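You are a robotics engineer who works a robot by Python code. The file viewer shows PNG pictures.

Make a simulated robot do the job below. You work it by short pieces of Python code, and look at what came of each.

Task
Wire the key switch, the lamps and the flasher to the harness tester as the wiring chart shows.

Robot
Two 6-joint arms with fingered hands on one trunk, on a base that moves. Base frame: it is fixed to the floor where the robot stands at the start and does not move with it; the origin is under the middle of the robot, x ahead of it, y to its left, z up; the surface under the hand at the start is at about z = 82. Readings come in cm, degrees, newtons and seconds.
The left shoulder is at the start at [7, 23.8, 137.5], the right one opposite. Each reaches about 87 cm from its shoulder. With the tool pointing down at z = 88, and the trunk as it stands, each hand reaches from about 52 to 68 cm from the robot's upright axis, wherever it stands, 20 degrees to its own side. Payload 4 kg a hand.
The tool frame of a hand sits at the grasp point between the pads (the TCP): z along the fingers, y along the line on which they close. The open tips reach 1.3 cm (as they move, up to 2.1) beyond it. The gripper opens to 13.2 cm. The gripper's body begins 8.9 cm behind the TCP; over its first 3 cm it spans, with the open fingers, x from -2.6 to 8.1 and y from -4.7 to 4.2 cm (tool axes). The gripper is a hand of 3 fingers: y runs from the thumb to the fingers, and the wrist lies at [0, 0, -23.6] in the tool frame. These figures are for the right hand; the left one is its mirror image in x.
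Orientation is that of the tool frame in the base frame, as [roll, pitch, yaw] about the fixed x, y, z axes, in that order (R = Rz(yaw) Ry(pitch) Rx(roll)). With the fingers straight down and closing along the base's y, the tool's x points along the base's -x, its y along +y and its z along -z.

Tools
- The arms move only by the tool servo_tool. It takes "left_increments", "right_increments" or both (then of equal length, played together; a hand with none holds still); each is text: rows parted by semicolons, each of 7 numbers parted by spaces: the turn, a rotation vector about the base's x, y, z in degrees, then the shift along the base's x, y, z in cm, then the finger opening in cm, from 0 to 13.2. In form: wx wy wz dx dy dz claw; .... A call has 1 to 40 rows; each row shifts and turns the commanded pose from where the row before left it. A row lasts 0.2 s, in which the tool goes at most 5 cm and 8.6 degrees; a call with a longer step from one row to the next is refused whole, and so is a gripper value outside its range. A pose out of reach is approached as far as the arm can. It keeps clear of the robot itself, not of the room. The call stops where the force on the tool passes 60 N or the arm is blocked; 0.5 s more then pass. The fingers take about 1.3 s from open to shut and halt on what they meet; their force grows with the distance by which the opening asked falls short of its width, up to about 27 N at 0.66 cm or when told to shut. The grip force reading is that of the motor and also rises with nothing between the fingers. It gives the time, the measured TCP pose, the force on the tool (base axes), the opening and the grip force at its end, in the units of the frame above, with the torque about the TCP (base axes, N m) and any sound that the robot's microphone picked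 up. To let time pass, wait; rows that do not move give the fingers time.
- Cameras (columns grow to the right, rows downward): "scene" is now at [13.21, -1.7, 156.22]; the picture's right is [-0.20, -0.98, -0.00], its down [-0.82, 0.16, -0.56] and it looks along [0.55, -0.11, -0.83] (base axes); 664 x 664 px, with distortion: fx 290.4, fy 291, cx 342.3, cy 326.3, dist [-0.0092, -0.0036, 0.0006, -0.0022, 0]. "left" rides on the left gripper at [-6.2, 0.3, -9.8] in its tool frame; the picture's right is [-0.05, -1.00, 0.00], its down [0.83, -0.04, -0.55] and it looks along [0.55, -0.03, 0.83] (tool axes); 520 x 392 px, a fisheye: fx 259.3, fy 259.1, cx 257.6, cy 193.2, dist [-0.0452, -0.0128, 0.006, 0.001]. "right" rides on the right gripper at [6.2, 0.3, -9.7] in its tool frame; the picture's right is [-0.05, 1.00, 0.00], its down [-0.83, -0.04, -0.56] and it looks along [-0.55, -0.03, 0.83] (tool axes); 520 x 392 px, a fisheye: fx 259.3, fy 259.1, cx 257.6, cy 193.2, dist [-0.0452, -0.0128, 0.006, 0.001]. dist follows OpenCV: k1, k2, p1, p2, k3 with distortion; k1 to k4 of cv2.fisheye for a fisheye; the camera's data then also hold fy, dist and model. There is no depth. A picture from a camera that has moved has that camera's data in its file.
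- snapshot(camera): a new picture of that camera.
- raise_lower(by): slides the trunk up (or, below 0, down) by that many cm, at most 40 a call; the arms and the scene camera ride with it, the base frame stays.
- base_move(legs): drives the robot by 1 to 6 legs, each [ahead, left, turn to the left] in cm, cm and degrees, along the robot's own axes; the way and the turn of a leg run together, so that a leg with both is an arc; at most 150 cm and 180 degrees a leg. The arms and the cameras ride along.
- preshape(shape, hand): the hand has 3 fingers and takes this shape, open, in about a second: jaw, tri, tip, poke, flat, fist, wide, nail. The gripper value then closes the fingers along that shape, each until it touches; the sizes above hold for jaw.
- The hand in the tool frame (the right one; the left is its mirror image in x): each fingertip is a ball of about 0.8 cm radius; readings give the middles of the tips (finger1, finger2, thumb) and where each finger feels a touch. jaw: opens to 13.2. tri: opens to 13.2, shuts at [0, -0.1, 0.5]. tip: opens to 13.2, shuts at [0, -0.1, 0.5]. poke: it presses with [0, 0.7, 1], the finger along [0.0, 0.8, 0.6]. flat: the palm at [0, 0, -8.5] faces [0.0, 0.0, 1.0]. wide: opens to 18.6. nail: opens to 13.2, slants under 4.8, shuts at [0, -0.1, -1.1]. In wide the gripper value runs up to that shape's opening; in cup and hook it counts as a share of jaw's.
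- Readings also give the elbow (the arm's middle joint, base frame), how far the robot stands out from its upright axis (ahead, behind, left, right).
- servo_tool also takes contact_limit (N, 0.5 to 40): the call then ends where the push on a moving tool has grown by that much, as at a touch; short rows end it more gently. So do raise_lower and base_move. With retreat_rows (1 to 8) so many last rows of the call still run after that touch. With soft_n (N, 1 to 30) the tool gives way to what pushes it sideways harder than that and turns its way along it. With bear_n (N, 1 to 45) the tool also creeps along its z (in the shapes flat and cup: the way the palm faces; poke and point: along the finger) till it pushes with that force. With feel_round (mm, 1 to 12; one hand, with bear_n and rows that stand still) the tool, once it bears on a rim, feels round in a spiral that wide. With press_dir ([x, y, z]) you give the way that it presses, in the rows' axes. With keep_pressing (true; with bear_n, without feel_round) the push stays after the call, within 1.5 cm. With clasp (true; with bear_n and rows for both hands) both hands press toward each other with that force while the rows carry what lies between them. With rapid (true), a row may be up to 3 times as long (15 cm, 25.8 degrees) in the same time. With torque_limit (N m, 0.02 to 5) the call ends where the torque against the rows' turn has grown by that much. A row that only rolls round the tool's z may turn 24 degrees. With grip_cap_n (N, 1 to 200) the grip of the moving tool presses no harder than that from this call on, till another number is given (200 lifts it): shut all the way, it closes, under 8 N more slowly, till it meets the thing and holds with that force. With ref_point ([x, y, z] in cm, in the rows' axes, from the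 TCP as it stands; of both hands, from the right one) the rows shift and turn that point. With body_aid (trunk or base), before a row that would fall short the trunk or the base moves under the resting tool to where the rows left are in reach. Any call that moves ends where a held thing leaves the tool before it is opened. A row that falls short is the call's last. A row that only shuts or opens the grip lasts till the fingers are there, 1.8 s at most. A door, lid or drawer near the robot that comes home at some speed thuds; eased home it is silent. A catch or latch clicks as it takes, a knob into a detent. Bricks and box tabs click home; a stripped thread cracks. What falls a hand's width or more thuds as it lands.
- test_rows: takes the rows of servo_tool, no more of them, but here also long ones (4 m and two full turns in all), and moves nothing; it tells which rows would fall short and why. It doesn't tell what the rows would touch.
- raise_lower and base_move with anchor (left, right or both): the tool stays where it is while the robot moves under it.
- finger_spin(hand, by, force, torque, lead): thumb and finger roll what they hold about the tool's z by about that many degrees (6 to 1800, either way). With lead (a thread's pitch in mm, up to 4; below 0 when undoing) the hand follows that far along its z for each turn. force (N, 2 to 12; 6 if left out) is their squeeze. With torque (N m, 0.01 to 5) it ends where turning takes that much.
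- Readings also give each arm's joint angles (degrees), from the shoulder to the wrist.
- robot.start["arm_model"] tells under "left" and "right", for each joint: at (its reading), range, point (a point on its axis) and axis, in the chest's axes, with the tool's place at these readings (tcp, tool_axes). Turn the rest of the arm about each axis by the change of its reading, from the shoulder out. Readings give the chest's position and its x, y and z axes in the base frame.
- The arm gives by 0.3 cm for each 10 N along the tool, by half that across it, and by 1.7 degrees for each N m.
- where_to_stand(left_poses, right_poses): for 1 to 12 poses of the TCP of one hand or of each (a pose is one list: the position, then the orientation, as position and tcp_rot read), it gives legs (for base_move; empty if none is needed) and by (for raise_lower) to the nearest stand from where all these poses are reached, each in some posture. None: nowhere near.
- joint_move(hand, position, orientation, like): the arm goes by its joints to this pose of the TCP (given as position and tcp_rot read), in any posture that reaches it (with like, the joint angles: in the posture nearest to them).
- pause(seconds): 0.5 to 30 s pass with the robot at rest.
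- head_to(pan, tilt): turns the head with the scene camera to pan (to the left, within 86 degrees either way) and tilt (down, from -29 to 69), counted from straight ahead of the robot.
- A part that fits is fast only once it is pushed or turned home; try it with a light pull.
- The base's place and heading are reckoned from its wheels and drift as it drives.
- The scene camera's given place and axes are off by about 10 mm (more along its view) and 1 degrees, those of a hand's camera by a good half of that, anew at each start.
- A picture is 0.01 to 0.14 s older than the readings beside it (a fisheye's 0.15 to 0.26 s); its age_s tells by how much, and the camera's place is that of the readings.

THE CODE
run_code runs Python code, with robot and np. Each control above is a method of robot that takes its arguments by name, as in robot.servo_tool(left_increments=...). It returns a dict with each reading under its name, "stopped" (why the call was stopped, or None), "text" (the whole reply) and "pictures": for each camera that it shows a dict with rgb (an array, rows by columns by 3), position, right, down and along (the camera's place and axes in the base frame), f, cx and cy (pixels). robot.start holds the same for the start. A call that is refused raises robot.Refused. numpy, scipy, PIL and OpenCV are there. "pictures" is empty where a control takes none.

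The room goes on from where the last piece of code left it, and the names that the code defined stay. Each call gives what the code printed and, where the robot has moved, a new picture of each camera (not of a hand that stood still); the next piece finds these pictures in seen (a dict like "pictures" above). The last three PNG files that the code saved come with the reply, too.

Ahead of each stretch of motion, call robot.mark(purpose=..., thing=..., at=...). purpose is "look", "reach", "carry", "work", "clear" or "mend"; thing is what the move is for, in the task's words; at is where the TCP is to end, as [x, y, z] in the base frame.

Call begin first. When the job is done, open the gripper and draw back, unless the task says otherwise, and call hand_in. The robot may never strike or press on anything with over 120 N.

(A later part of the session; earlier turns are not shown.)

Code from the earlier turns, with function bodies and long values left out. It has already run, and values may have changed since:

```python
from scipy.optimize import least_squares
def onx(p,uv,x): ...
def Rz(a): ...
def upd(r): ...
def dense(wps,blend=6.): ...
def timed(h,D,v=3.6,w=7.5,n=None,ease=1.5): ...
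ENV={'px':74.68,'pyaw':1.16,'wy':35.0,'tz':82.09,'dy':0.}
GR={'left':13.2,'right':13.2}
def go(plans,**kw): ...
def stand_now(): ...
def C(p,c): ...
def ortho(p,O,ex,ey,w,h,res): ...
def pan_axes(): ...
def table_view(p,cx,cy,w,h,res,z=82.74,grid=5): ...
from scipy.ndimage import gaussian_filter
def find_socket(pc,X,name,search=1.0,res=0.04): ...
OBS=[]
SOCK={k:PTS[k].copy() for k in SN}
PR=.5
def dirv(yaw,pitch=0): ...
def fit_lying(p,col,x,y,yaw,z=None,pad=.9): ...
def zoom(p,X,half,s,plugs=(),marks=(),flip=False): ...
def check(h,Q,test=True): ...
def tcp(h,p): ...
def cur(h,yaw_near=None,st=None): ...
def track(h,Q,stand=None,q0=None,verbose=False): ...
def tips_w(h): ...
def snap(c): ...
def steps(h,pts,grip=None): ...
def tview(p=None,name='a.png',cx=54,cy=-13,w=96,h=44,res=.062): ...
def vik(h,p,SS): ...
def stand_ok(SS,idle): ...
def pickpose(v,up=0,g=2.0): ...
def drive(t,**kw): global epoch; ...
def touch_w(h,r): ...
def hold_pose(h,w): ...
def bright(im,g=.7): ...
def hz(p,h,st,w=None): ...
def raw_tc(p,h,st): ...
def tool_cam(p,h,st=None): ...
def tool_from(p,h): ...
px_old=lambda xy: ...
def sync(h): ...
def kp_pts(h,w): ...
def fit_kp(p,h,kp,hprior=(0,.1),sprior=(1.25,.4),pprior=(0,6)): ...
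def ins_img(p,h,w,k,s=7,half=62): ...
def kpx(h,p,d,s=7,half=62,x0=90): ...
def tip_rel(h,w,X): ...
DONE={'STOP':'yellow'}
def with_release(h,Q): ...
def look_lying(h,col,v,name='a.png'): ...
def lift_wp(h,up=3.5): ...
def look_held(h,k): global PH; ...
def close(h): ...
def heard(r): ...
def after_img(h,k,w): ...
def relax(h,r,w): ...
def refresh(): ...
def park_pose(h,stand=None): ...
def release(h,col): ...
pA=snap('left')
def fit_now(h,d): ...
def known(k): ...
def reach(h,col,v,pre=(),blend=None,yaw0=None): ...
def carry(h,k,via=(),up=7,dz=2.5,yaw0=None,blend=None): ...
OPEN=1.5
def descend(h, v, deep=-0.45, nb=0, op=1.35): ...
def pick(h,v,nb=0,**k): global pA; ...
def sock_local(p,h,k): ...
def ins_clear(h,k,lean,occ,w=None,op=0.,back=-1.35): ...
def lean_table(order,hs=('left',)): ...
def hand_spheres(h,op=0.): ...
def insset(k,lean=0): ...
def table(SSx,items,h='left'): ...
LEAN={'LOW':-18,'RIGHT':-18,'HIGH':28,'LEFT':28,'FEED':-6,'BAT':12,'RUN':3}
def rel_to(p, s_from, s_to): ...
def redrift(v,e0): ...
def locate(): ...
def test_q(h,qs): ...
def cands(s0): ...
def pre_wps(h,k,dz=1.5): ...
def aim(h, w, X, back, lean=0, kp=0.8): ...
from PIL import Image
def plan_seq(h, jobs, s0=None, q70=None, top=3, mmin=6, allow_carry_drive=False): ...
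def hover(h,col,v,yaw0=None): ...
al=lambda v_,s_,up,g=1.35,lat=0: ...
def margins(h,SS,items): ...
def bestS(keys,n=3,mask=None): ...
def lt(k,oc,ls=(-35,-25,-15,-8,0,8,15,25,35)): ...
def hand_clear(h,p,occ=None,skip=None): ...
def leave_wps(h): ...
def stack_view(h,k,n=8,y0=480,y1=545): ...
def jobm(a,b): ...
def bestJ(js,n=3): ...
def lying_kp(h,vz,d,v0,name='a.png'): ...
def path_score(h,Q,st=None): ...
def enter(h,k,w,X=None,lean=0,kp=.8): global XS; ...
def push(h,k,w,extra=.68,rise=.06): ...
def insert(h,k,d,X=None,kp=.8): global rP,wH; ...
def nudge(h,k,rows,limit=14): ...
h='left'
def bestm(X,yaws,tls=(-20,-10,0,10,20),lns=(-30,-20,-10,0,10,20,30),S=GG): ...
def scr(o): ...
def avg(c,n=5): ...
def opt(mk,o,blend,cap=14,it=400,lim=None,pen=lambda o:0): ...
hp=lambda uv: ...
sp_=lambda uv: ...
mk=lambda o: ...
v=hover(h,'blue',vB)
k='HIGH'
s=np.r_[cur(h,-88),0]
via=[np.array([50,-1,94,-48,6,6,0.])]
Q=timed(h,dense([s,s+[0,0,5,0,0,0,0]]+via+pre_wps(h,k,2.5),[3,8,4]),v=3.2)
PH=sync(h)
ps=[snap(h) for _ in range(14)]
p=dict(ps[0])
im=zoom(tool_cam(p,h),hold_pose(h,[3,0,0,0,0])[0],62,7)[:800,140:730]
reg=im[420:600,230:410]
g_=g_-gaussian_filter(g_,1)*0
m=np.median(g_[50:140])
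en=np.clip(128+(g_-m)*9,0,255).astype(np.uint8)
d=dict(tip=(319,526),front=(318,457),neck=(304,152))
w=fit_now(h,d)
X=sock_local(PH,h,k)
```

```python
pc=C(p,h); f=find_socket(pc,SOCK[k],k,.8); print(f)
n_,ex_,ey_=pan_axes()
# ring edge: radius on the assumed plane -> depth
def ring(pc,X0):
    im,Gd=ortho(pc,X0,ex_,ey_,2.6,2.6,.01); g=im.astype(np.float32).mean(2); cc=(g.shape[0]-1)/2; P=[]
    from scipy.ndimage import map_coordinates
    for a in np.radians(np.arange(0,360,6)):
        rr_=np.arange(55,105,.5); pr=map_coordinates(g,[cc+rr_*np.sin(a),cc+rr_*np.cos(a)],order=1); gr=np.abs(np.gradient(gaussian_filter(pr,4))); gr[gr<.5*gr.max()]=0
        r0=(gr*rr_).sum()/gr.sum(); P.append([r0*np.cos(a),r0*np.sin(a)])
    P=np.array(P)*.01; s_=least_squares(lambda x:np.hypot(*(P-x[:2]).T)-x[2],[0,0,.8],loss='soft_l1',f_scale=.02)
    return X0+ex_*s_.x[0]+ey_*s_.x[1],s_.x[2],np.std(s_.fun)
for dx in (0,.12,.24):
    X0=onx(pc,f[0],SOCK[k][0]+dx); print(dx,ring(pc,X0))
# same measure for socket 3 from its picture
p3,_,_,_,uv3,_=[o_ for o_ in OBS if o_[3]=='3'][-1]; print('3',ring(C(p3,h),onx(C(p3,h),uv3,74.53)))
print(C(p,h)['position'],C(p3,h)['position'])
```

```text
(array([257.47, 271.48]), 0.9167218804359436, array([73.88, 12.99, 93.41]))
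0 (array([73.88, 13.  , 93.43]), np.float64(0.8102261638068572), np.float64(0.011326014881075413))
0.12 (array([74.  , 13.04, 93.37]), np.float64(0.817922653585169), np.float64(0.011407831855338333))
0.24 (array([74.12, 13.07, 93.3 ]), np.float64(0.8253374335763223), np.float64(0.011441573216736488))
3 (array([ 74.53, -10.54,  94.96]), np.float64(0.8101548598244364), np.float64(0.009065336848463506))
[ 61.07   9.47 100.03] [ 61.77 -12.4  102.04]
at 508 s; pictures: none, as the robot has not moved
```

```python
ok=insert(h,k,dict(tip=(318,526),front=(318,457),neck=(304,152)),X=np.array([73.93,13.02,93.41]),kp=.5)
```

```text
hold [ 1.04 -0.07  0.09  4.58  3.86] res [ 0.4  -0.04 -0.58 -0.02  0.44  0.07  0.   -0.34  0.64  0.46]
tip rel [-1.81  0.23 -0.03]
t 510.3 stopped None stand [ -2.2  -17.21 -41.57 147.77]
  left [70.47 13.16 93.17 -3.91  5.32 27.9 ] F [-5.2, 0.7, -0.6] T [-0.03, -0.01, -0.02] gap 0.12 gf 15.9 q [9.0, 44.1, 0.0, 52.0, 16.7, -73.8, -71.5]
entered [ 0.38 -0.08  0.  ] []
t 512.1 stopped None stand [ -2.62 -17.09 -41.58 147.79]
  left [71.59 13.17 93.32 -4.05  4.76 28.12] F [-18.6, -1.0, 1.9] T [0.0, -0.08, -0.03] gap 0.04 gf 25.0 q [14.7, 42.9, 0.0, 44.8, 14.1, -72.0, -74.7]
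pushed [ 1.56 -0.13  0.16] ['heard: snap'] [[-1.23, 0.91, -1.05], [1.18, 1.03, -1.02], [-0.04, -1.01, -1.17]]
t 512.9 stopped None stand [ -2.14 -17.23 -41.61 147.77]
  left [71.56 13.15 93.33 -3.92  5.45 28.19] F [-2.3, 0.0, 0.8] T [-0.01, 0.01, 0.05] gap 0.02 gf 25.1 q [12.3, 43.5, 0.0, 48.0, 15.1, -72.6, -73.4]
relaxed [1.54 0.09 0.21] []
SEATED
at 513 s; pictures: scene, left, a.png
```

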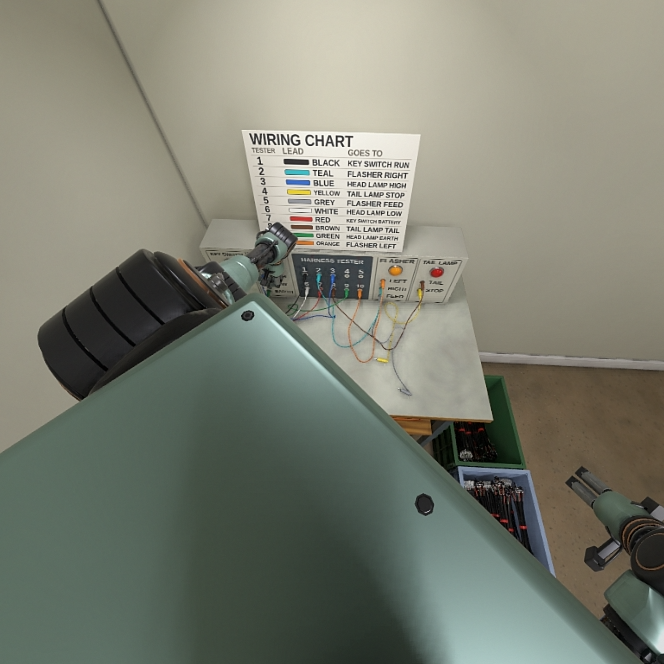

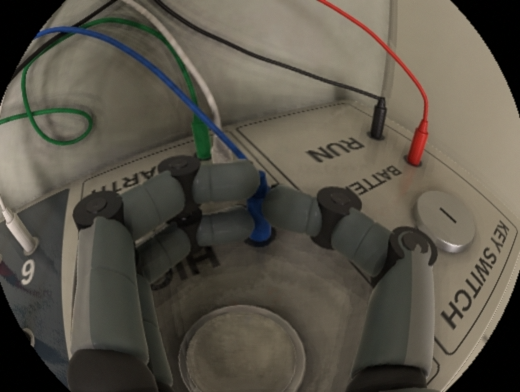

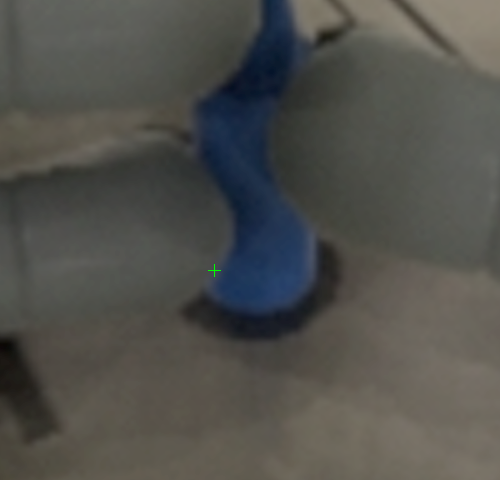

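```python
release(h,'blue')
LEAN['4']=14; LEAN['5']=14
s0=np.array(stand_now())
G=np.array([[x,y,t,z] for x in np.arange(-12,12.1,1.5) for y in np.arange(-46,-8,2) for t in np.arange(-75,-9,4) for z in (147.65,142,136)]); G=G[stand_ok(G,'right')]
items=['4','5',('y0',np.array([51.3,-27,87.])),('y1',np.array([45.5,-23.3,125.])),('gc',np.array([49,-32,15.])),('g1',np.array([43,-42,-90.])),('g2',np.array([44,-43,-110.]))]
M=margins(h,G,items); M['gup']=np.max([vik(h,np.r_[44,-45,98,15,tl,ln],G)[0] for tl in(-15,0,15) for ln in(-15,0,15)],0)
SS=G; allk=list(M); bestS(allk,6); print(); bestS(allk,4,mask=G[:,3]>147); print(); print({k_:int(v_[0]) for k_,v_ in margins(h,s0[None],items).items()})
tview(name='a.png',cx=55,cy=-30,w=44,h=42,res=.042);
```

```text
released [[-1.19, 1.74, -0.93], [1.22, 1.64, -1.13], [-0.01, -1.79, -1.16]] []
[-3.0, -20.0, -63.0, 147.65] min 27 {'4': 27, '5': 30, 'y0': 27, 'y1': 32, 'gc': 32, 'g1': 36, 'g2': 28, 'gup': 32}
[-4.5, -20.0, -63.0, 147.65] min 26 {'4': 28, '5': 26, 'y0': 28, 'y1': 32, 'gc': 33, 'g1': 37, 'g2': 27, 'gup': 33}
[-3.0, -10.0, -71.0, 147.65] min 26 {'4': 30, '5': 26, 'y0': 26, 'y1': 29, 'gc': 30, 'g1': 35, 'g2': 31, 'gup': 33}
[-3.0, -14.0, -67.0, 147.65] min 26 {'4': 30, '5': 28, 'y0': 25, 'y1': 28, 'gc': 30, 'g1': 36, 'g2': 31, 'gup': 32}
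[-3.0, -18.0, -63.0, 147.65] min 26 {'4': 31, '5': 28, 'y0': 25, 'y1': 28, 'gc': 31, 'g1': 34, 'g2': 28, 'gup': 30}
[-3.0, -24.0, -59.0, 147.65] min 26 {'4': 30, '5': 30, 'y0': 28, 'y1': 32, 'gc': 33, 'g1': 36, 'g2': 25, 'gup': 31}

[-3.0, -20.0, -63.0, 147.65] min 27 {'4': 27, '5': 30, 'y0': 27, 'y1': 32, 'gc': 32, 'g1': 36, 'g2': 28, 'gup': 32}
[-4.5, -20.0, -63.0, 147.65] min 26 {'4': 28, '5': 26, 'y0': 28, 'y1': 32, 'gc': 33, 'g1': 37, 'g2': 27, 'gup': 33}
[-3.0, -10.0, -71.0, 147.65] min 26 {'4': 30, '5': 26, 'y0': 26, 'y1': 29, 'gc': 30, 'g1': 35, 'g2': 31, 'gup': 33}
[-3.0, -14.0, -67.0, 147.65] min 26 {'4': 30, '5': 28, 'y0': 25, 'y1': 28, 'gc': 30, 'g1': 36, 'g2': 31, 'gup': 32}

{'4': 19, '5': 12, 'y0': 17, 'y1': 16, 'gc': 5, 'g1': -1, 'g2': 1}
at 514 s; pictures: scene, left, a.png
```

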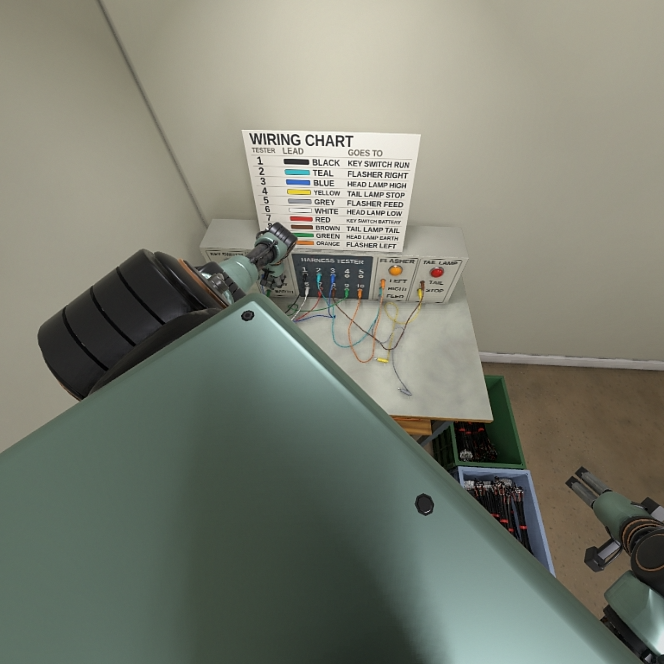

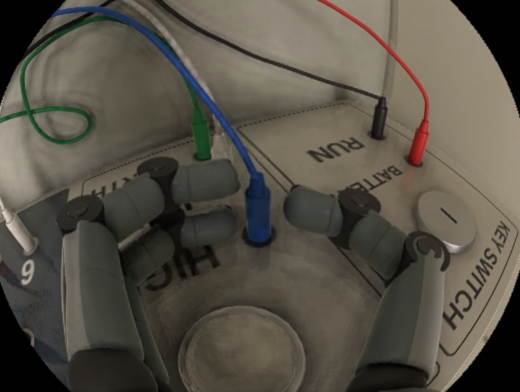

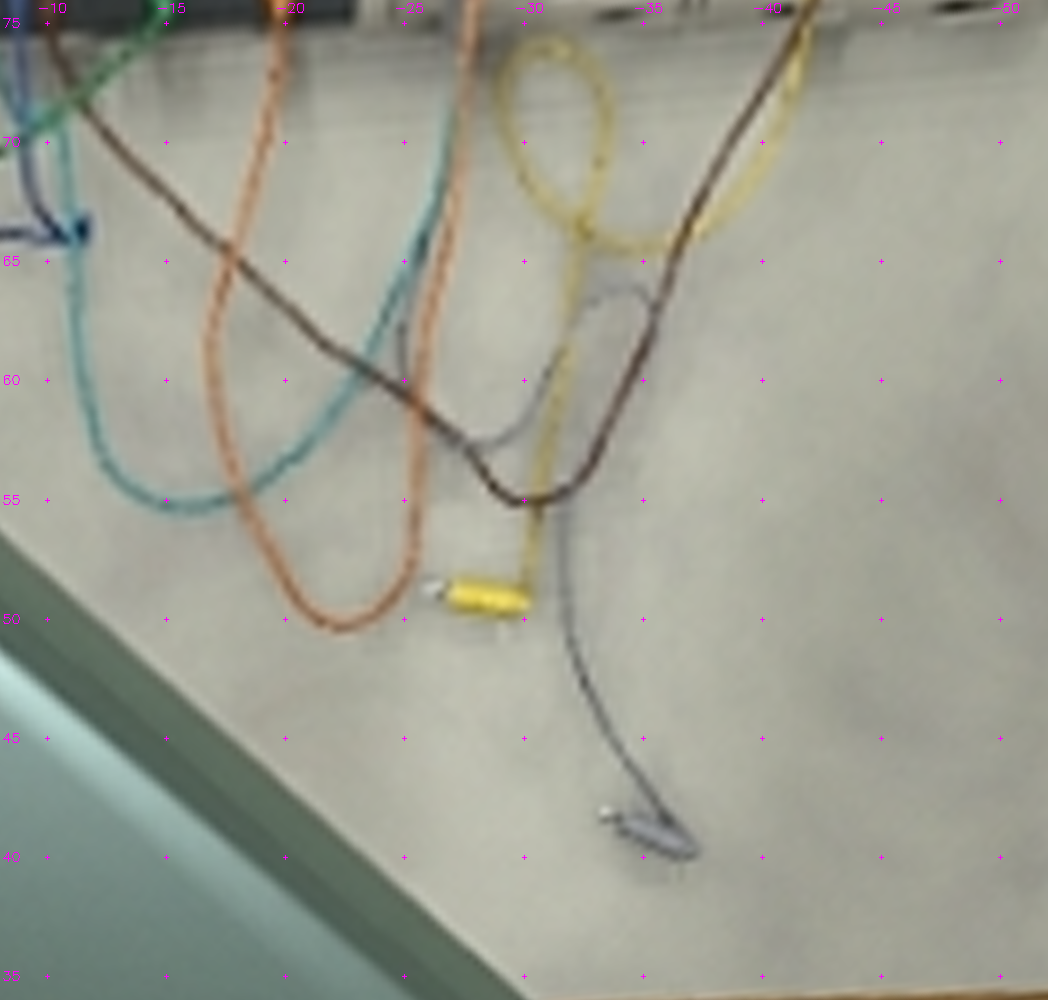

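```python
S3=np.array([-3,-20,-63,147.65]); s0=np.array(stand_now())
vY,qq=fit_lying(C(snap('scene'),'scene'),'yellow',51,-28,87); print(vY,qq)
g=pickpose(vY,9,OPEN); dth=s0[2]-S3[2]
g0=g.copy(); g0[:2]=s0[:2]+Rz(dth)[:2,:2]@(g[:2]-S3[:2]); g0[3]+=dth; print(g,g0)
lw=leave_wps(h); s=np.r_[cur(h,0),GR[h]]
best_=None
for tl in (-10,0,8):
  for ln in (0,10,20):
    via=np.array([57,5,97,45,tl,ln,OPEN]); Q=timed(h,dense([s]+lw+[via,g0],[1.5,4,8]),v=3.6); sc2=path_score(h,Q); print(tl,ln,round(sc2),len(Q))
    if best_ is None or sc2>best_[0]: best_=(sc2,Q)
Q=best_[1]; print(track(h,Q,verbose=True)); print([hand_clear(h,p,skip='HIGH') for p in Q[:6]]); print(check(h,Q))
```

```text
[ 50.83 -28.15  89.09] 0.8835255994550938
[ 50.81 -29.13  91.48  89.09   9.5    0.     1.5 ] [ 51.33  -6.07  91.48 110.51   9.5    0.     1.5 ]
-10 0 22 22
-10 10 22 21
-10 20 15 21
0 0 22 21
0 10 22 21
0 20 18 21
8 0 22 21
8 10 22 20
8 20 19 20
0 [71.8 13.1 93.4 -4.1  5.4 28.   1.7] [ 13  43   0  47  14 -72 -74] 35 0.2 palm-/panel
1 [71.2 12.6 94.3 -4.1  5.4 28.   1.7] [ 10  44   0  52  16 -75 -72] 40 0.7 palm-/panel
2 [68.4 11.6 96.  -4.1  5.4 28.   1.7] [  0  48   0  67  21 -81 -65] 34 3.6 palm-/panel
3 [65.6 10.6 96.9  0.1  4.1 26.5  1.7] [ -4  50   0  74  26 -86 -58] 29 5.7 wrist/chart
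4 [64.4  9.8 96.9  6.1  2.2 24.3  1.7] [ -3  50   0  73  31 -89 -53] 26 5.2 wrist/chart
5 [63.2  9.1 96.9 12.2  0.3 22.1  1.6] [ -2  50   0  73  35 -91 -48] 24 4.7 wrist/chart
6 [62.1  8.3 96.9 18.3 -1.6 19.8  1.6] [ -3  51   0  73  41 -92 -43] 23 4.5 wrist/chart
7 [60.9  7.6 97.  24.4 -3.5 17.6  1.6] [ -4  53   0  73  47 -92 -37] 23 4.5 wrist/chart
8 [59.7  6.8 97.  30.6 -5.5 15.3  1.6] [ -6  55   0  74  54 -91 -30] 24 4.9 wrist/chart
9 [58.6  6.  96.9 37.  -7.1 13.1  1.5] [-10  57   0  76  61 -88 -23] 27 5.6 wrist/chart
10 [57.5  5.  96.7 43.9 -7.9 11.   1.5] [-14  59   0  79  67 -83 -15] 32 6.7 wrist/chart
11 [56.6  3.9 96.4 51.1 -7.5  9.3  1.5] [-18  61   0  82  70 -78  -6] 37 8.2 wrist/chart
12 [55.8  2.7 95.9 58.4 -6.   8.   1.5] [-21  61   0  86  69 -75   4] 40 9.7 wrist/chart
13 [55.2  1.5 95.3 65.6 -3.9  6.9  1.5] [-22  59   0  89  65 -74  14] 41 11.2 wrist/chart
14 [54.6  0.3 94.7 72.8 -1.7  5.8  1.5] [-21  57   0  91  60 -74  24] 41 11.7 elbow/wall
15 [54.  -0.9 94.1 79.9  0.4  4.7  1.5] [-20  53   0  93  55 -76  34] 39 12.4 elbow/wall
16 [53.4 -2.1 93.5 87.1  2.5  3.6  1.5] [-19  49   0  95  49 -79  42] 36 13.4 elbow/wall
17 [52.7 -3.3 92.9 94.1  4.6  2.5  1.5] [-17  45   0  95  42 -82  50] 33 13.4 fin/table
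18 [ 52.1  -4.5  92.3 101.2   6.7   1.4   1.5] [-15  40   0  95  37 -86  56] 29 12.8 fin/table
19 [ 51.5  -5.7  91.7 108.2   8.8   0.4   1.5] [-12  35   0  94  31 -90  63] 25 12.2 fin/table
20 [ 51.3  -6.1  91.5 110.5   9.5   0.    1.5] [-11  34   0  94  29 -91  65] 24 12.0 fin/table
{'margin': 22.6, 'clear': (0.7, 'palm-/panel'), 'jump': 15, 'q': [-11, 34, 0, 94, 29, -91, 65], 'n': 20}
[(0.5, 'lamp'), (1.19, 'lamp'), (2.62, 'lamp'), (4.73, 'lamp'), (5.76, 'lamp'), (6.34, '1')]
left {'margin': 22.6, 'clear': (0.7, 'palm-/panel'), 'jump': 15, 'q': [-11, 34, 0, 94, 29, -91, 65], 'n': 20}
True
at 514 s; pictures: scene
```

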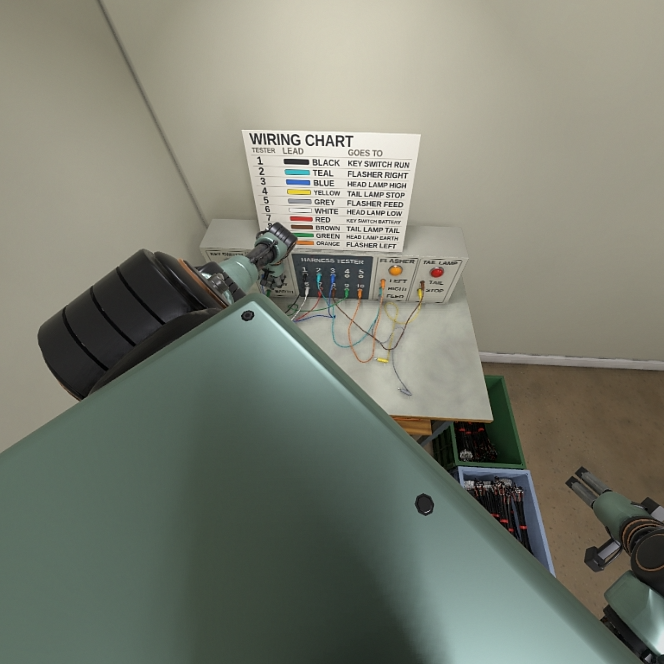

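```python
via=np.array([57,5,97,45,6,8,OPEN]); Q=timed(h,dense([s]+lw+[via,g0],[1.5,4,8]),v=3.6); assert check(h,Q)
robot.mark(purpose='reach',thing='yellow lead',at=tcp(h,pickpose(vY)).tolist())
r=go({h:Q}); r=drive(S3); print(r[h+'_position'],r[h+'_force'],heard(r))
try: locate()
except Exception as e: print('locate',e)
print({k_:np.round(SOCK[k_],2) for k_ in '45'})
pH=avg(h,4); sync(h)
im,f_=table_view(C(pH,'left'),52,-30,30,28,0.03,z=82.3); Image.fromarray(bright(im)).save('a.png')
```

```text
left {'margin': 24.2, 'clear': (0.7, 'palm-/panel'), 'jump': 15, 'q': [-11, 34, 0, 94, 29, -91, 65], 'n': 19}
t 518.3 stopped None stand [ -2.15 -17.25 -41.58 147.77]
  left [ 51.01  -5.97  91.54 110.77   9.4   -0.2 ] F [0.3, -1.0, 0.2] T [0.03, -0.04, 0.02] gap 1.6 gf 0.0 q [-12.3, 34.6, 0.0, 95.0, 29.9, -90.4, 65.5]
drive None [ -2.66 -19.78 -62.94 147.78] [-2.64, -20.34, -62.9]
[50.76, -28.74, 91.06] [0.6, 0.8, -0.3] []
reloc n 4 drift [ 0.14 -0.5   0.12] change [ 0.09 -0.14  0.03] rms 0.3
{'4': array([ 74.38, -15.12,  94.88]), '5': array([ 74.47, -19.7 ,  94.88])}
at 520 s; pictures: scene, right, left, a.png
```

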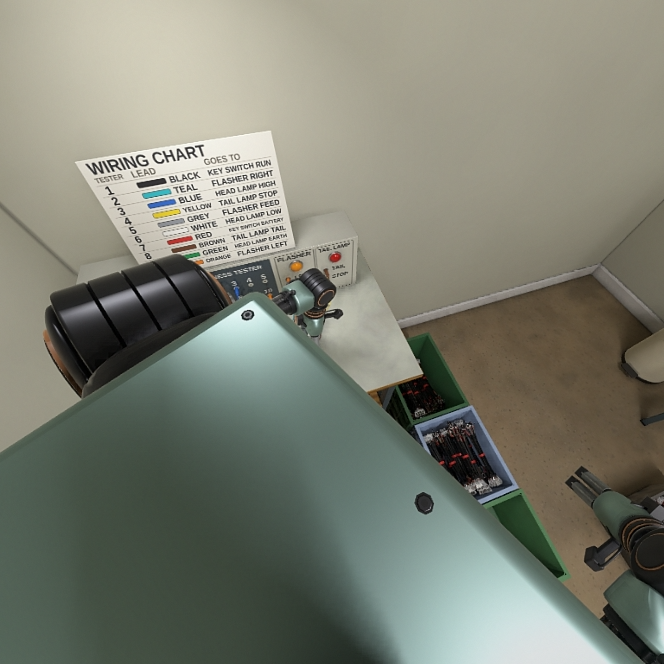

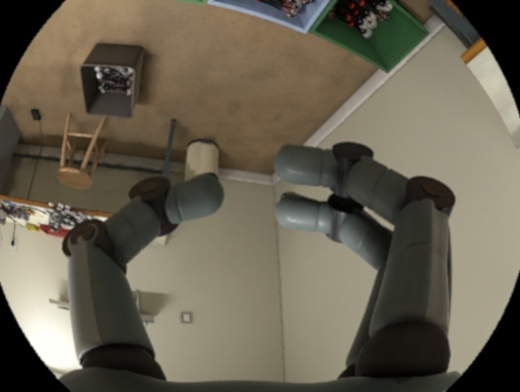

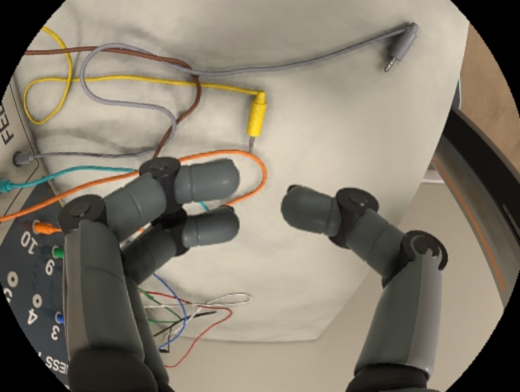

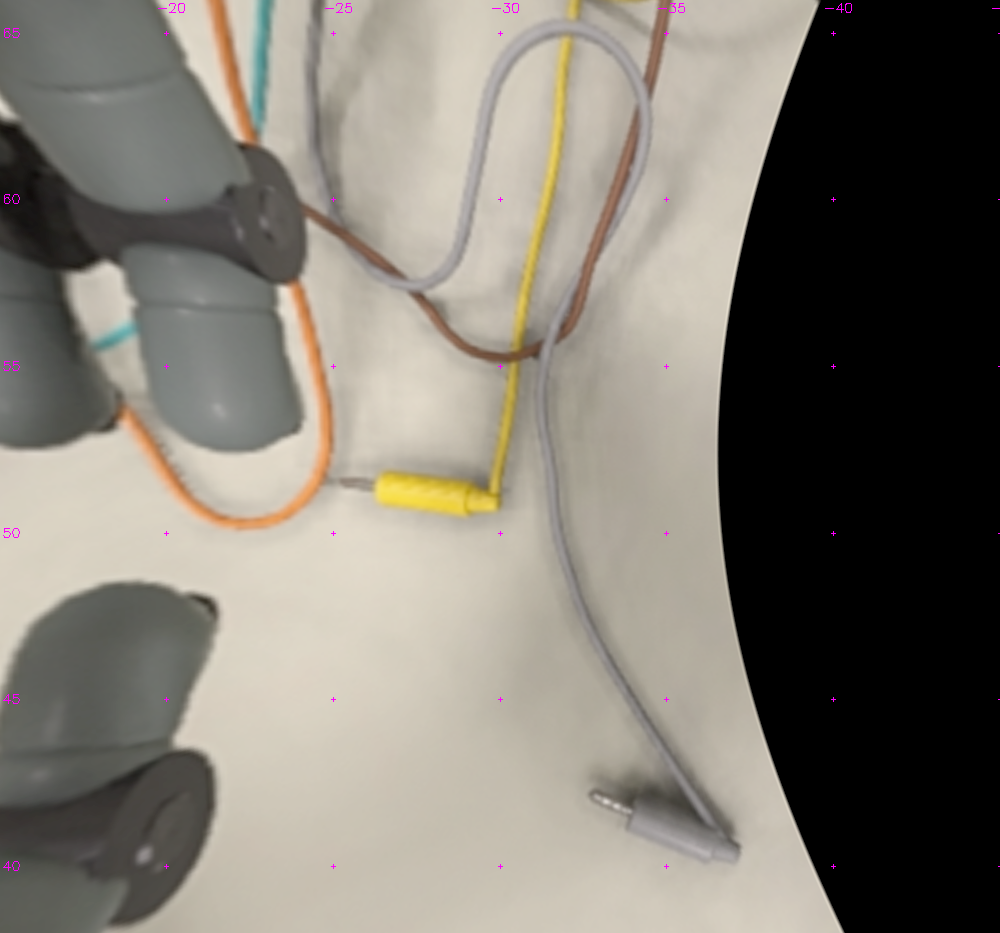

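```python
vY,qq=fit_lying(C(pH,h),'yellow',51.2,-27.7,85); print(vY,qq)
def fwd(v,up=0,g=OPEN,lean=-3.5):
    return np.r_[np.array([v[0],v[1],ENV['tz']+PR+up])+.1*dirv(v[2]),v[2],2,lean,g]
robot.mark(purpose='reach',thing='yellow lead',at=tcp(h,fwd(vY)).tolist())
s=np.r_[cur(h,85),OPEN]; g=fwd(vY,2.6); Q=timed(h,dense([s,g+[0,0,1.5,0,0,0,0],g],[1.2]),v=2.8); assert check(h,Q)
go({h:Q}); v=look_lying(h,'yellow',vY)
```

```text
[ 51.2  -27.89  83.06] 0.8949379127577805
left {'margin': 27.0, 'clear': (5.6, 'thumb/table'), 'jump': 9, 'q': [-16, 31, 0, 87, 27, -71, 56], 'n': 4}
t 521.9 stopped None stand [ -2.84 -19.76 -62.92 147.82]
  left [ 51.23 -28.08  85.16  83.36   2.1   -3.7 ] F [-0.3, 0.2, 0.4] T [0.0, 0.01, -0.04] gap 1.6 gf 0.0 q [-16.2, 31.5, 0.0, 87.2, 27.4, -71.1, 56.3]
plug [ 51.16 -27.78  82.92] q 0.88 moved [-0.04  0.11 -0.14]
at 522 s; pictures: scene, left, a.png
```

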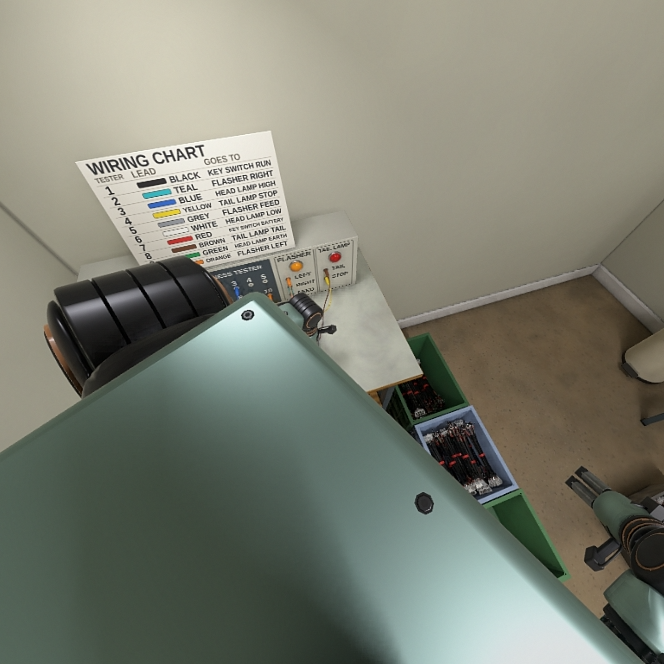

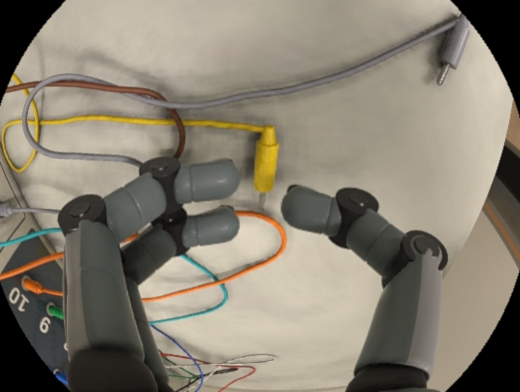

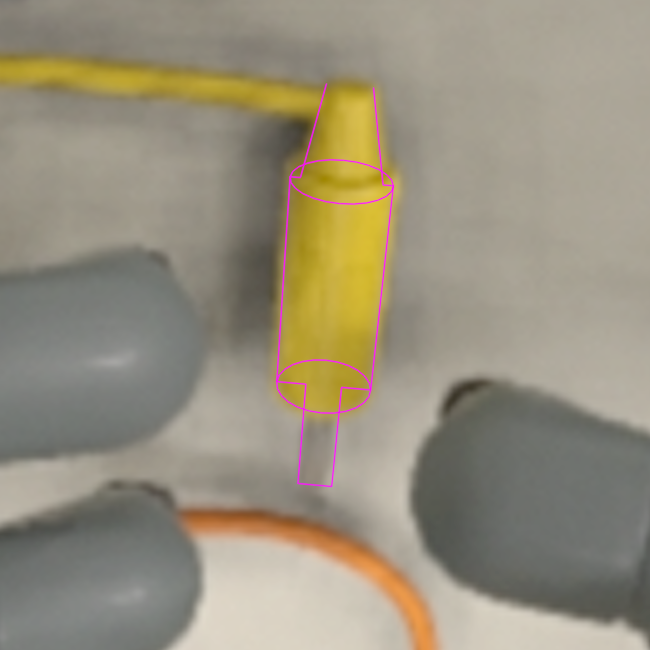

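```python
G_=fwd(v,0,1.35); G_[:3]+=.12*dirv(v[2]+90); dz_=lambda z:G_+[0,0,z,0,0,0,0]
Q=steps(h,[dz_(z) for z in (1.9,1.2,.5,0,-.2,-.33,-.33)]); r=go({h:Q}); sync(h); print(cur(h,85)-G_[:6],tips_w(h)[:,2],touch_w(h,r))
z=tips_w(h)[:,2]-ENV['tz']
if z.max()<1.25 and r[h+'_force'][2]<12:
    r=upd(robot.servo_tool(left_increments='0 0 0 0 0 0 0;0 0 0 0 0 0 0',grip_cap_n=6)); GR[h]=0; sync(h); print(r[h+'_fingertips'],r[h+'_force'],touch_w(h,r))
pA=snap(h); Image.fromarray(bright(pA['rgb'][90:290,130:400])).resize((1080,800),Image.BICUBIC).save('a.png')
```

```text
t 523.4 stopped None stand [ -2.88 -19.89 -62.92 147.88]
  left [ 50.98 -28.    82.25  82.9    1.6   -3.4 ] F [0.3, -0.2, 3.6] T [-0.01, 0.07, 0.03] gap 1.31 gf 0.1 q [-14.1, 28.5, 0.0, 80.4, 26.0, -66.7, 52.5]
[-0.08 -0.09 -0.46  0.04 -0.41  0.06] [82.67 82.76 82.72] [[51.73, -29.76, 82.15], None, [49.42, -27.91, 82.13]]
[[-1.11, 1.15, -1.13], [1.26, 1.17, -1.11], [0.03, -1.31, -1.29]] [0.2, -0.5, 2.0] [[51.29, -29.44, 82.55], [51.65, -27.11, 82.76], [50.16, -28.13, 82.61]]
at 524 s; pictures: scene, left, a.png
```

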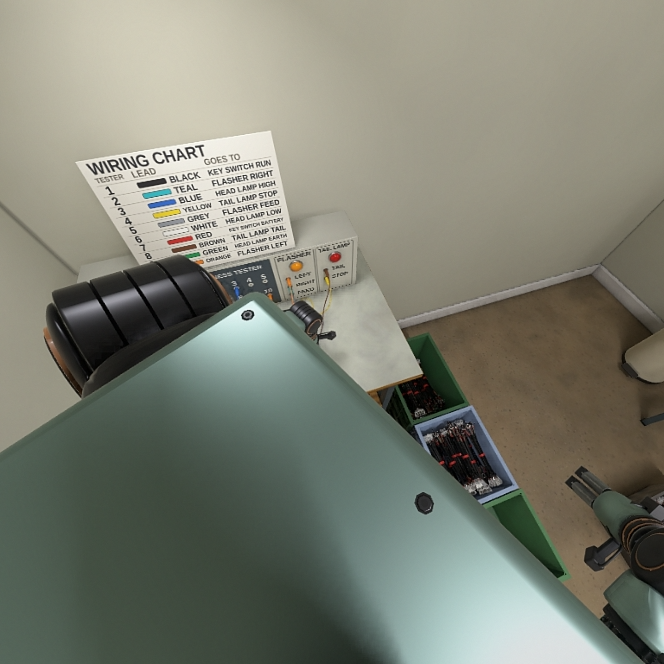

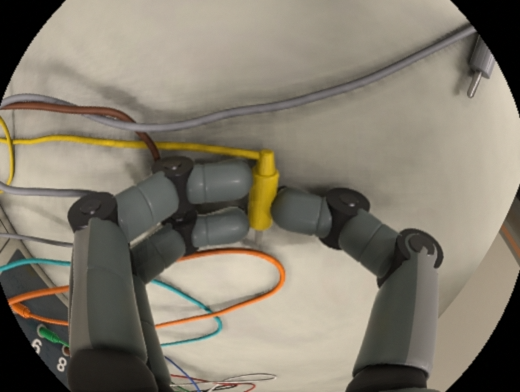

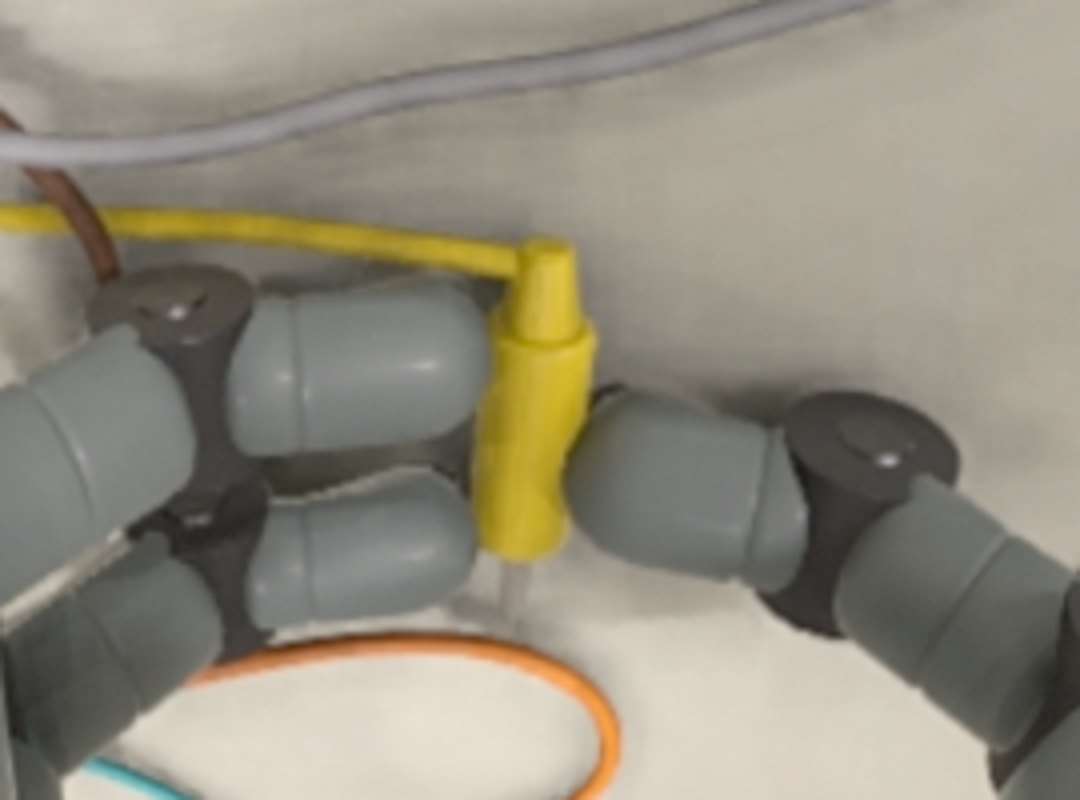

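```python
c=np.r_[cur(h,85),0]; zc=ENV['tz']+PR-.12
E=np.r_[45.2,-26.5,zc,145,2,0,0]
W=[c,c+[-.8,0,1.2,2,0,1,0],np.r_[47.3,-27.4,zc+1.2,112,2,-1,0],E+[0,0,.9,0,0,0,0],E]
Q=timed(h,dense(W,[.6,2,.6]),v=1.2); Q=np.vstack([Q,Q[-1]]); assert check(h,Q)
robot.mark(purpose='carry',thing='yellow lead',at=tcp(h,E).tolist())
r=go({h:Q}); sync(h); print(tips_w(h)[:,2],r[h+'_fingertips'],touch_w(h,r))
pA=snap(h); Image.fromarray(bright(pA['rgb'][30:290,100:420])).resize((960,780),Image.BICUBIC).save('a.png')
```

```text
left {'margin': 37.9, 'clear': (3.0, 'thumb/table'), 'jump': 7, 'q': [-20, 27, 0, 88, 28, -70, 116], 'n': 13}
t 527.1 stopped None stand [ -2.82 -19.92 -62.92 147.73]
  left [ 45.2  -26.81  82.27 144.9    2.4   -0.1 ] F [0.8, -0.1, 0.0] T [0.02, -0.02, 0.01] gap 0.7 gf 5.9 q [-19.6, 26.9, 0.0, 87.1, 28.4, -70.0, 116.0]
[82.82 82.9  83.03] [[-1.11, 1.15, -1.13], [1.26, 1.17, -1.11], [0.03, -1.31, -1.29]] [[46.34, -27.12, 82.67], [44.62, -25.7, 82.79], [44.8, -27.3, 82.77]]
at 527 s; pictures: scene, left, a.png
```

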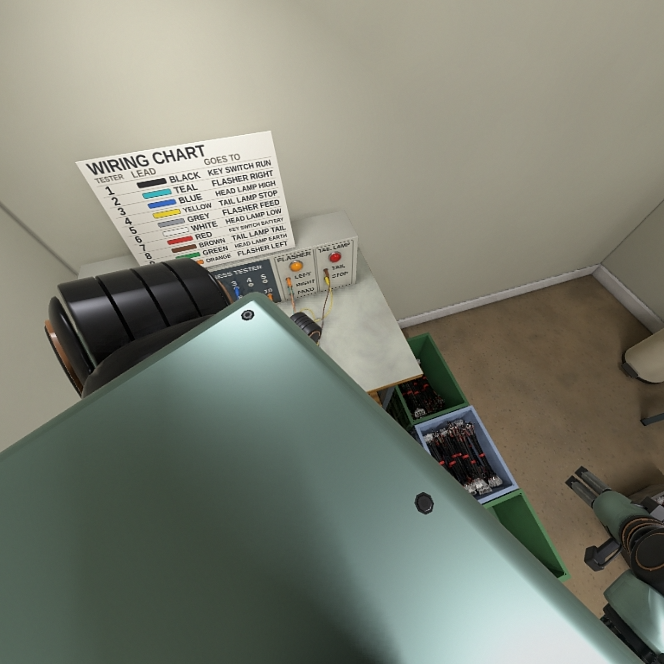

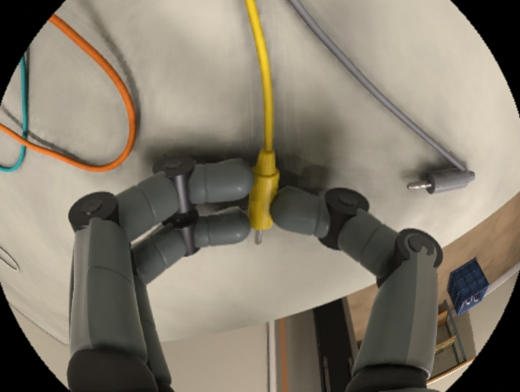

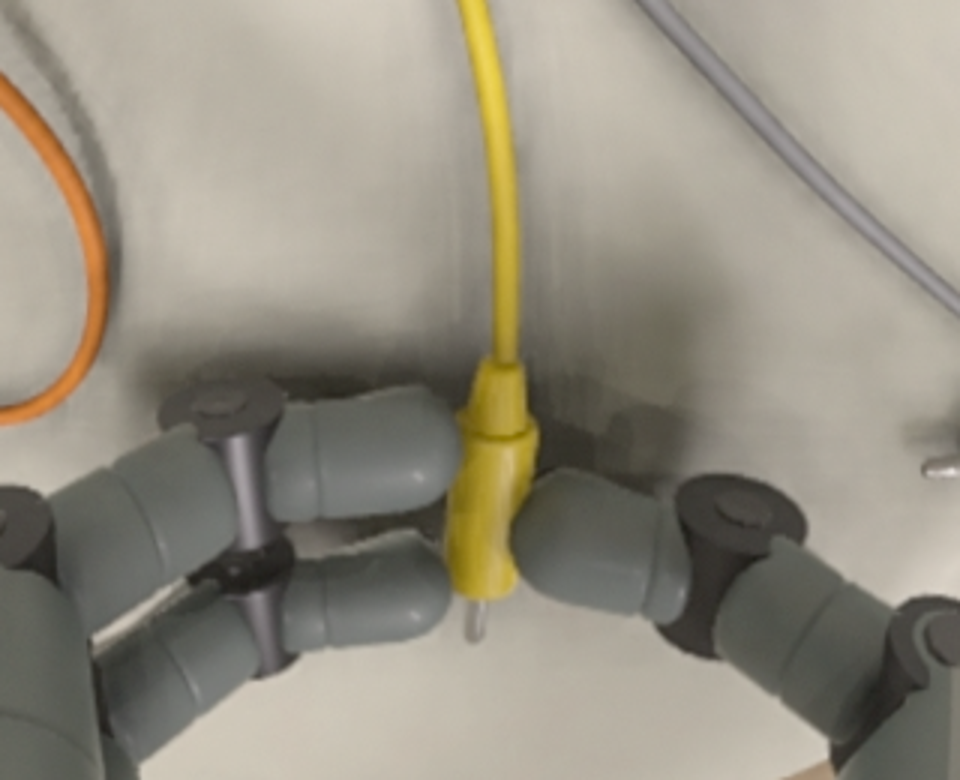

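```python
vY,qq=fit_lying(C(pA,h),'yellow',45.3,-26.6,143); print(vY,qq)
robot.mark(purpose='reach',thing='yellow lead',at=tcp(h,pickpose(vY)).tolist())
r=upd(robot.servo_tool(left_increments='0 0 0 0 0 0 %.2f'%OPEN)); GR[h]=OPEN; sync(h)
vv=np.r_[vY[:2],143]; c=np.r_[cur(h,145),OPEN]; g=pickpose(vv,1.6,OPEN)
Q=timed(h,dense([c,g]),v=1.2); assert check(h,Q); go({h:Q}); v=look_lying(h,'yellow',vv)
```

```text
[ 45.24 -26.99 143.46] 0.9127431335395949
left {'margin': 34.9, 'clear': (3.2, 'fin/table'), 'jump': 4, 'q': [-13, 28, 0, 84, 33, -80, 112], 'n': 4}
t 529.4 stopped None stand [ -2.82 -19.9  -62.92 147.73]
  left [ 46.13 -27.54  84.2  143.33   9.2    0.2 ] F [0.1, 0.4, 0.2] T [-0.01, -0.05, 0.0] gap 1.4 gf 0.0 q [-14.1, 28.9, 0.0, 84.5, 33.5, -79.5, 112.3]
plug [ 45.11 -27.01 148.35] q 0.97 moved [-0.13 -0.01  5.35]
at 529 s; pictures: scene, left, a.png
```

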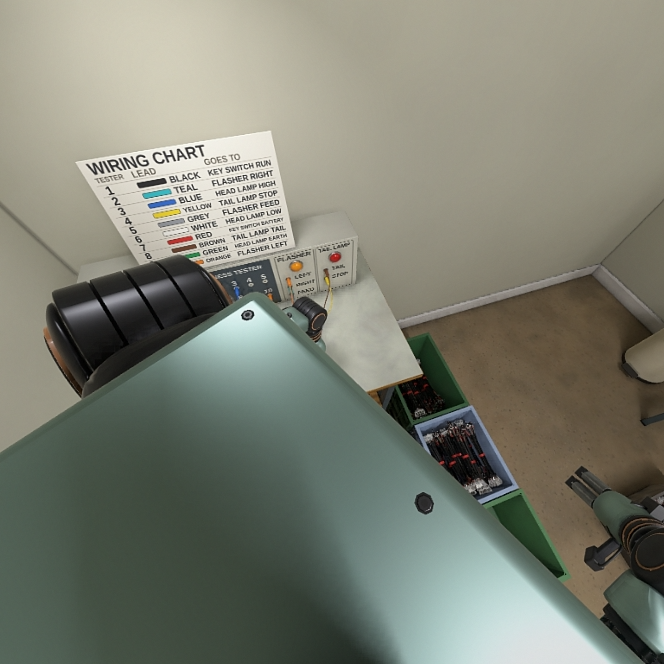

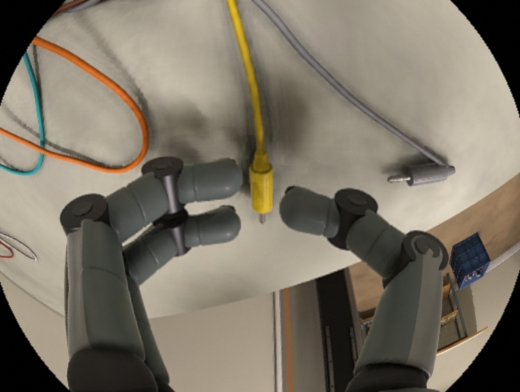

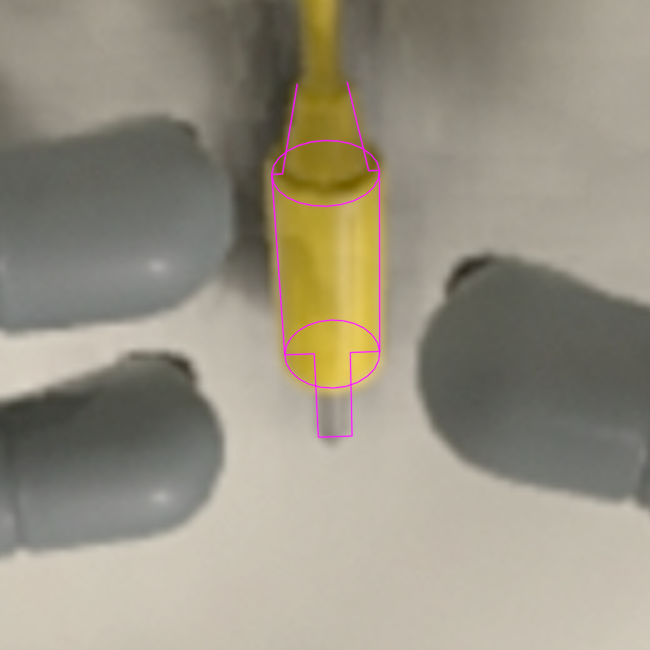

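```python
pick(h,v)
Image.fromarray(bright(pA['rgb'][110:280,170:380])).resize((1050,850),Image.BICUBIC).save('a.png')
k='4'; LEAN[k]=14
s=np.r_[cur(h,148),0]; print(s,pre_wps(h,k,2.5))
for via in ([np.array([53,-20,94,70,6,3,0.])],[np.array([53,-20,94,70,0,10,0.])],[np.array([54,-22,93,70,6,10,0.])]):
    Q=timed(h,dense([s,s+[0,0,4,0,0,0,0]]+via+pre_wps(h,k,2.5),[2.5,8,4]),v=3.2); print(track(h,Q),path_score(h,Q))
```

```text
t 530.6 stopped None stand [ -2.89 -19.82 -62.92 147.76]
  left [ 46.25 -27.49  82.4  147.98   9.4   -0.1 ] F [-1.0, 2.1, 5.8] T [-0.02, -0.11, 0.01] gap 1.38 gf 0.1 q [-12.4, 27.2, 0.0, 79.3, 32.7, -76.7, 114.6]
  off [-0.03  0.13 -0.18 -0.26 -0.12 -0.13] tips z [82.87 83.15 83.05] touch [[48.15, -27.4, 82.25], None, [46.13, -28.52, 82.24]]
  closed [[-1.23, 1.03, -1.17], [1.18, 0.98, -1.14], [0.02, -1.22, -1.16]] F [0.8, 1.5, 4.7] gf 8.0 [[48.2, -27.25, 81.99], [45.76, -26.44, 82.77], [46.18, -27.85, 82.65]]
[ 46.09 -27.51  82.2  148.12   9.21  -0.24   0.  ] [array([ 63.89, -15.19,  97.31,  -2.96,   8.1 ,  10.47,   0.  ]), array([ 68.89, -15.09,  94.81,  -2.96,   8.1 ,  13.97,   0.  ])]
{'margin': 25.2, 'clear': (3.8, 'fin/table'), 'jump': 12, 'q': [-18, 59, 0, 76, 48, -70, -38], 'n': 25} 21.161594435548082
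{'margin': 27.1, 'clear': (3.8, 'fin/table'), 'jump': 12, 'q': [-18, 59, 0, 76, 48, -70, -38], 'n': 25} 23.70651697288725
{'margin': 28.2, 'clear': (3.8, 'fin/table'), 'jump': 12, 'q': [-18, 59, 0, 76, 48, -70, -38], 'n': 25} 25.073901202186626
at 532 s; pictures: scene, left, a.png
```

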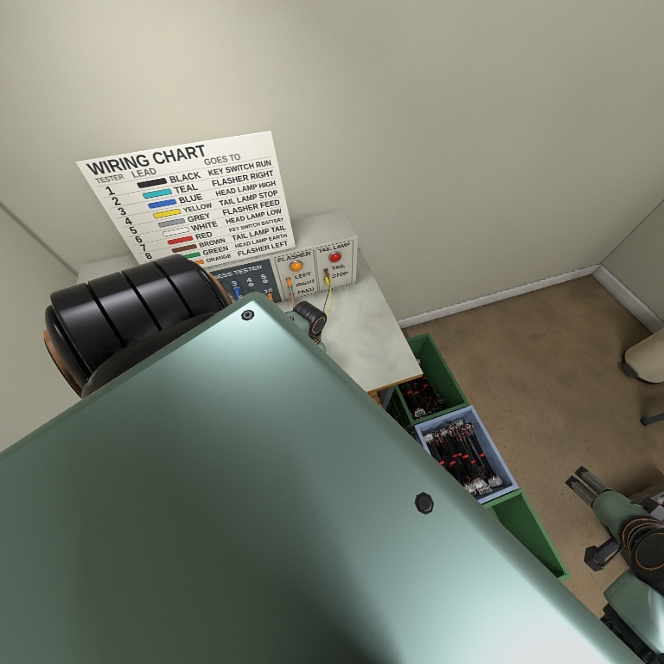

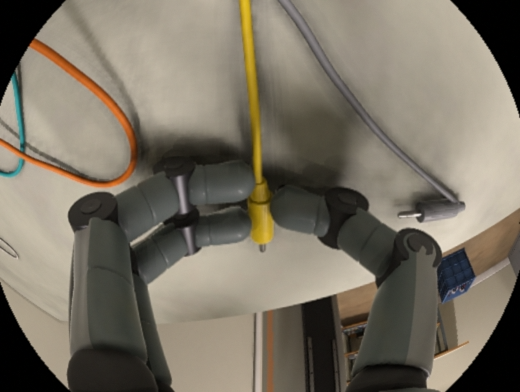

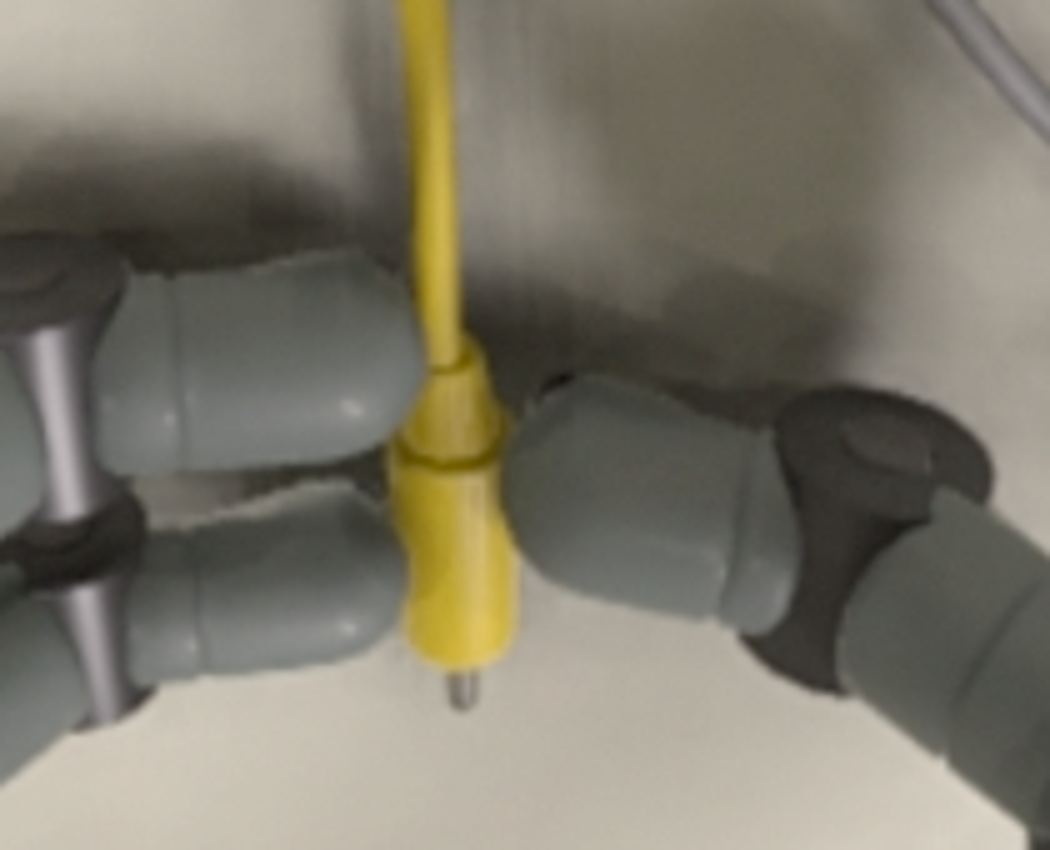

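```python
carry(h,k,via=[np.array([54,-22,93,70,6,10,0.])],up=4,dz=2.5,yaw0=148,blend=[2.5,8,4]); stack_view(h,k); PH=sync(h)
```

```text
left {'margin': 28.2, 'clear': (3.8, 'fin/table'), 'jump': 12, 'q': [-18, 59, 0, 76, 48, -70, -38], 'n': 25}
t 537.0 stopped None stand [ -2.76 -20.01 -62.93 147.83]
  left [ 68.97 -15.21  94.62  -2.94   8.14  13.86] F [-0.3, -0.8, 0.2] T [0.02, -0.01, 0.0] gap 0.34 gf 11.7 q [-19.4, 60.3, 0.0, 76.3, 48.9, -69.6, -37.7]
[[-1.15, 0.89, -1.16], [1.28, 0.93, -1.11], [-0.02, -1.12, -1.21]] [[-1.03, 0.28, -0.97], [0.96, 0.42, -0.71], [0.17, -0.43, -0.85]] []
at 538 s; pictures: scene, left, a.png
```

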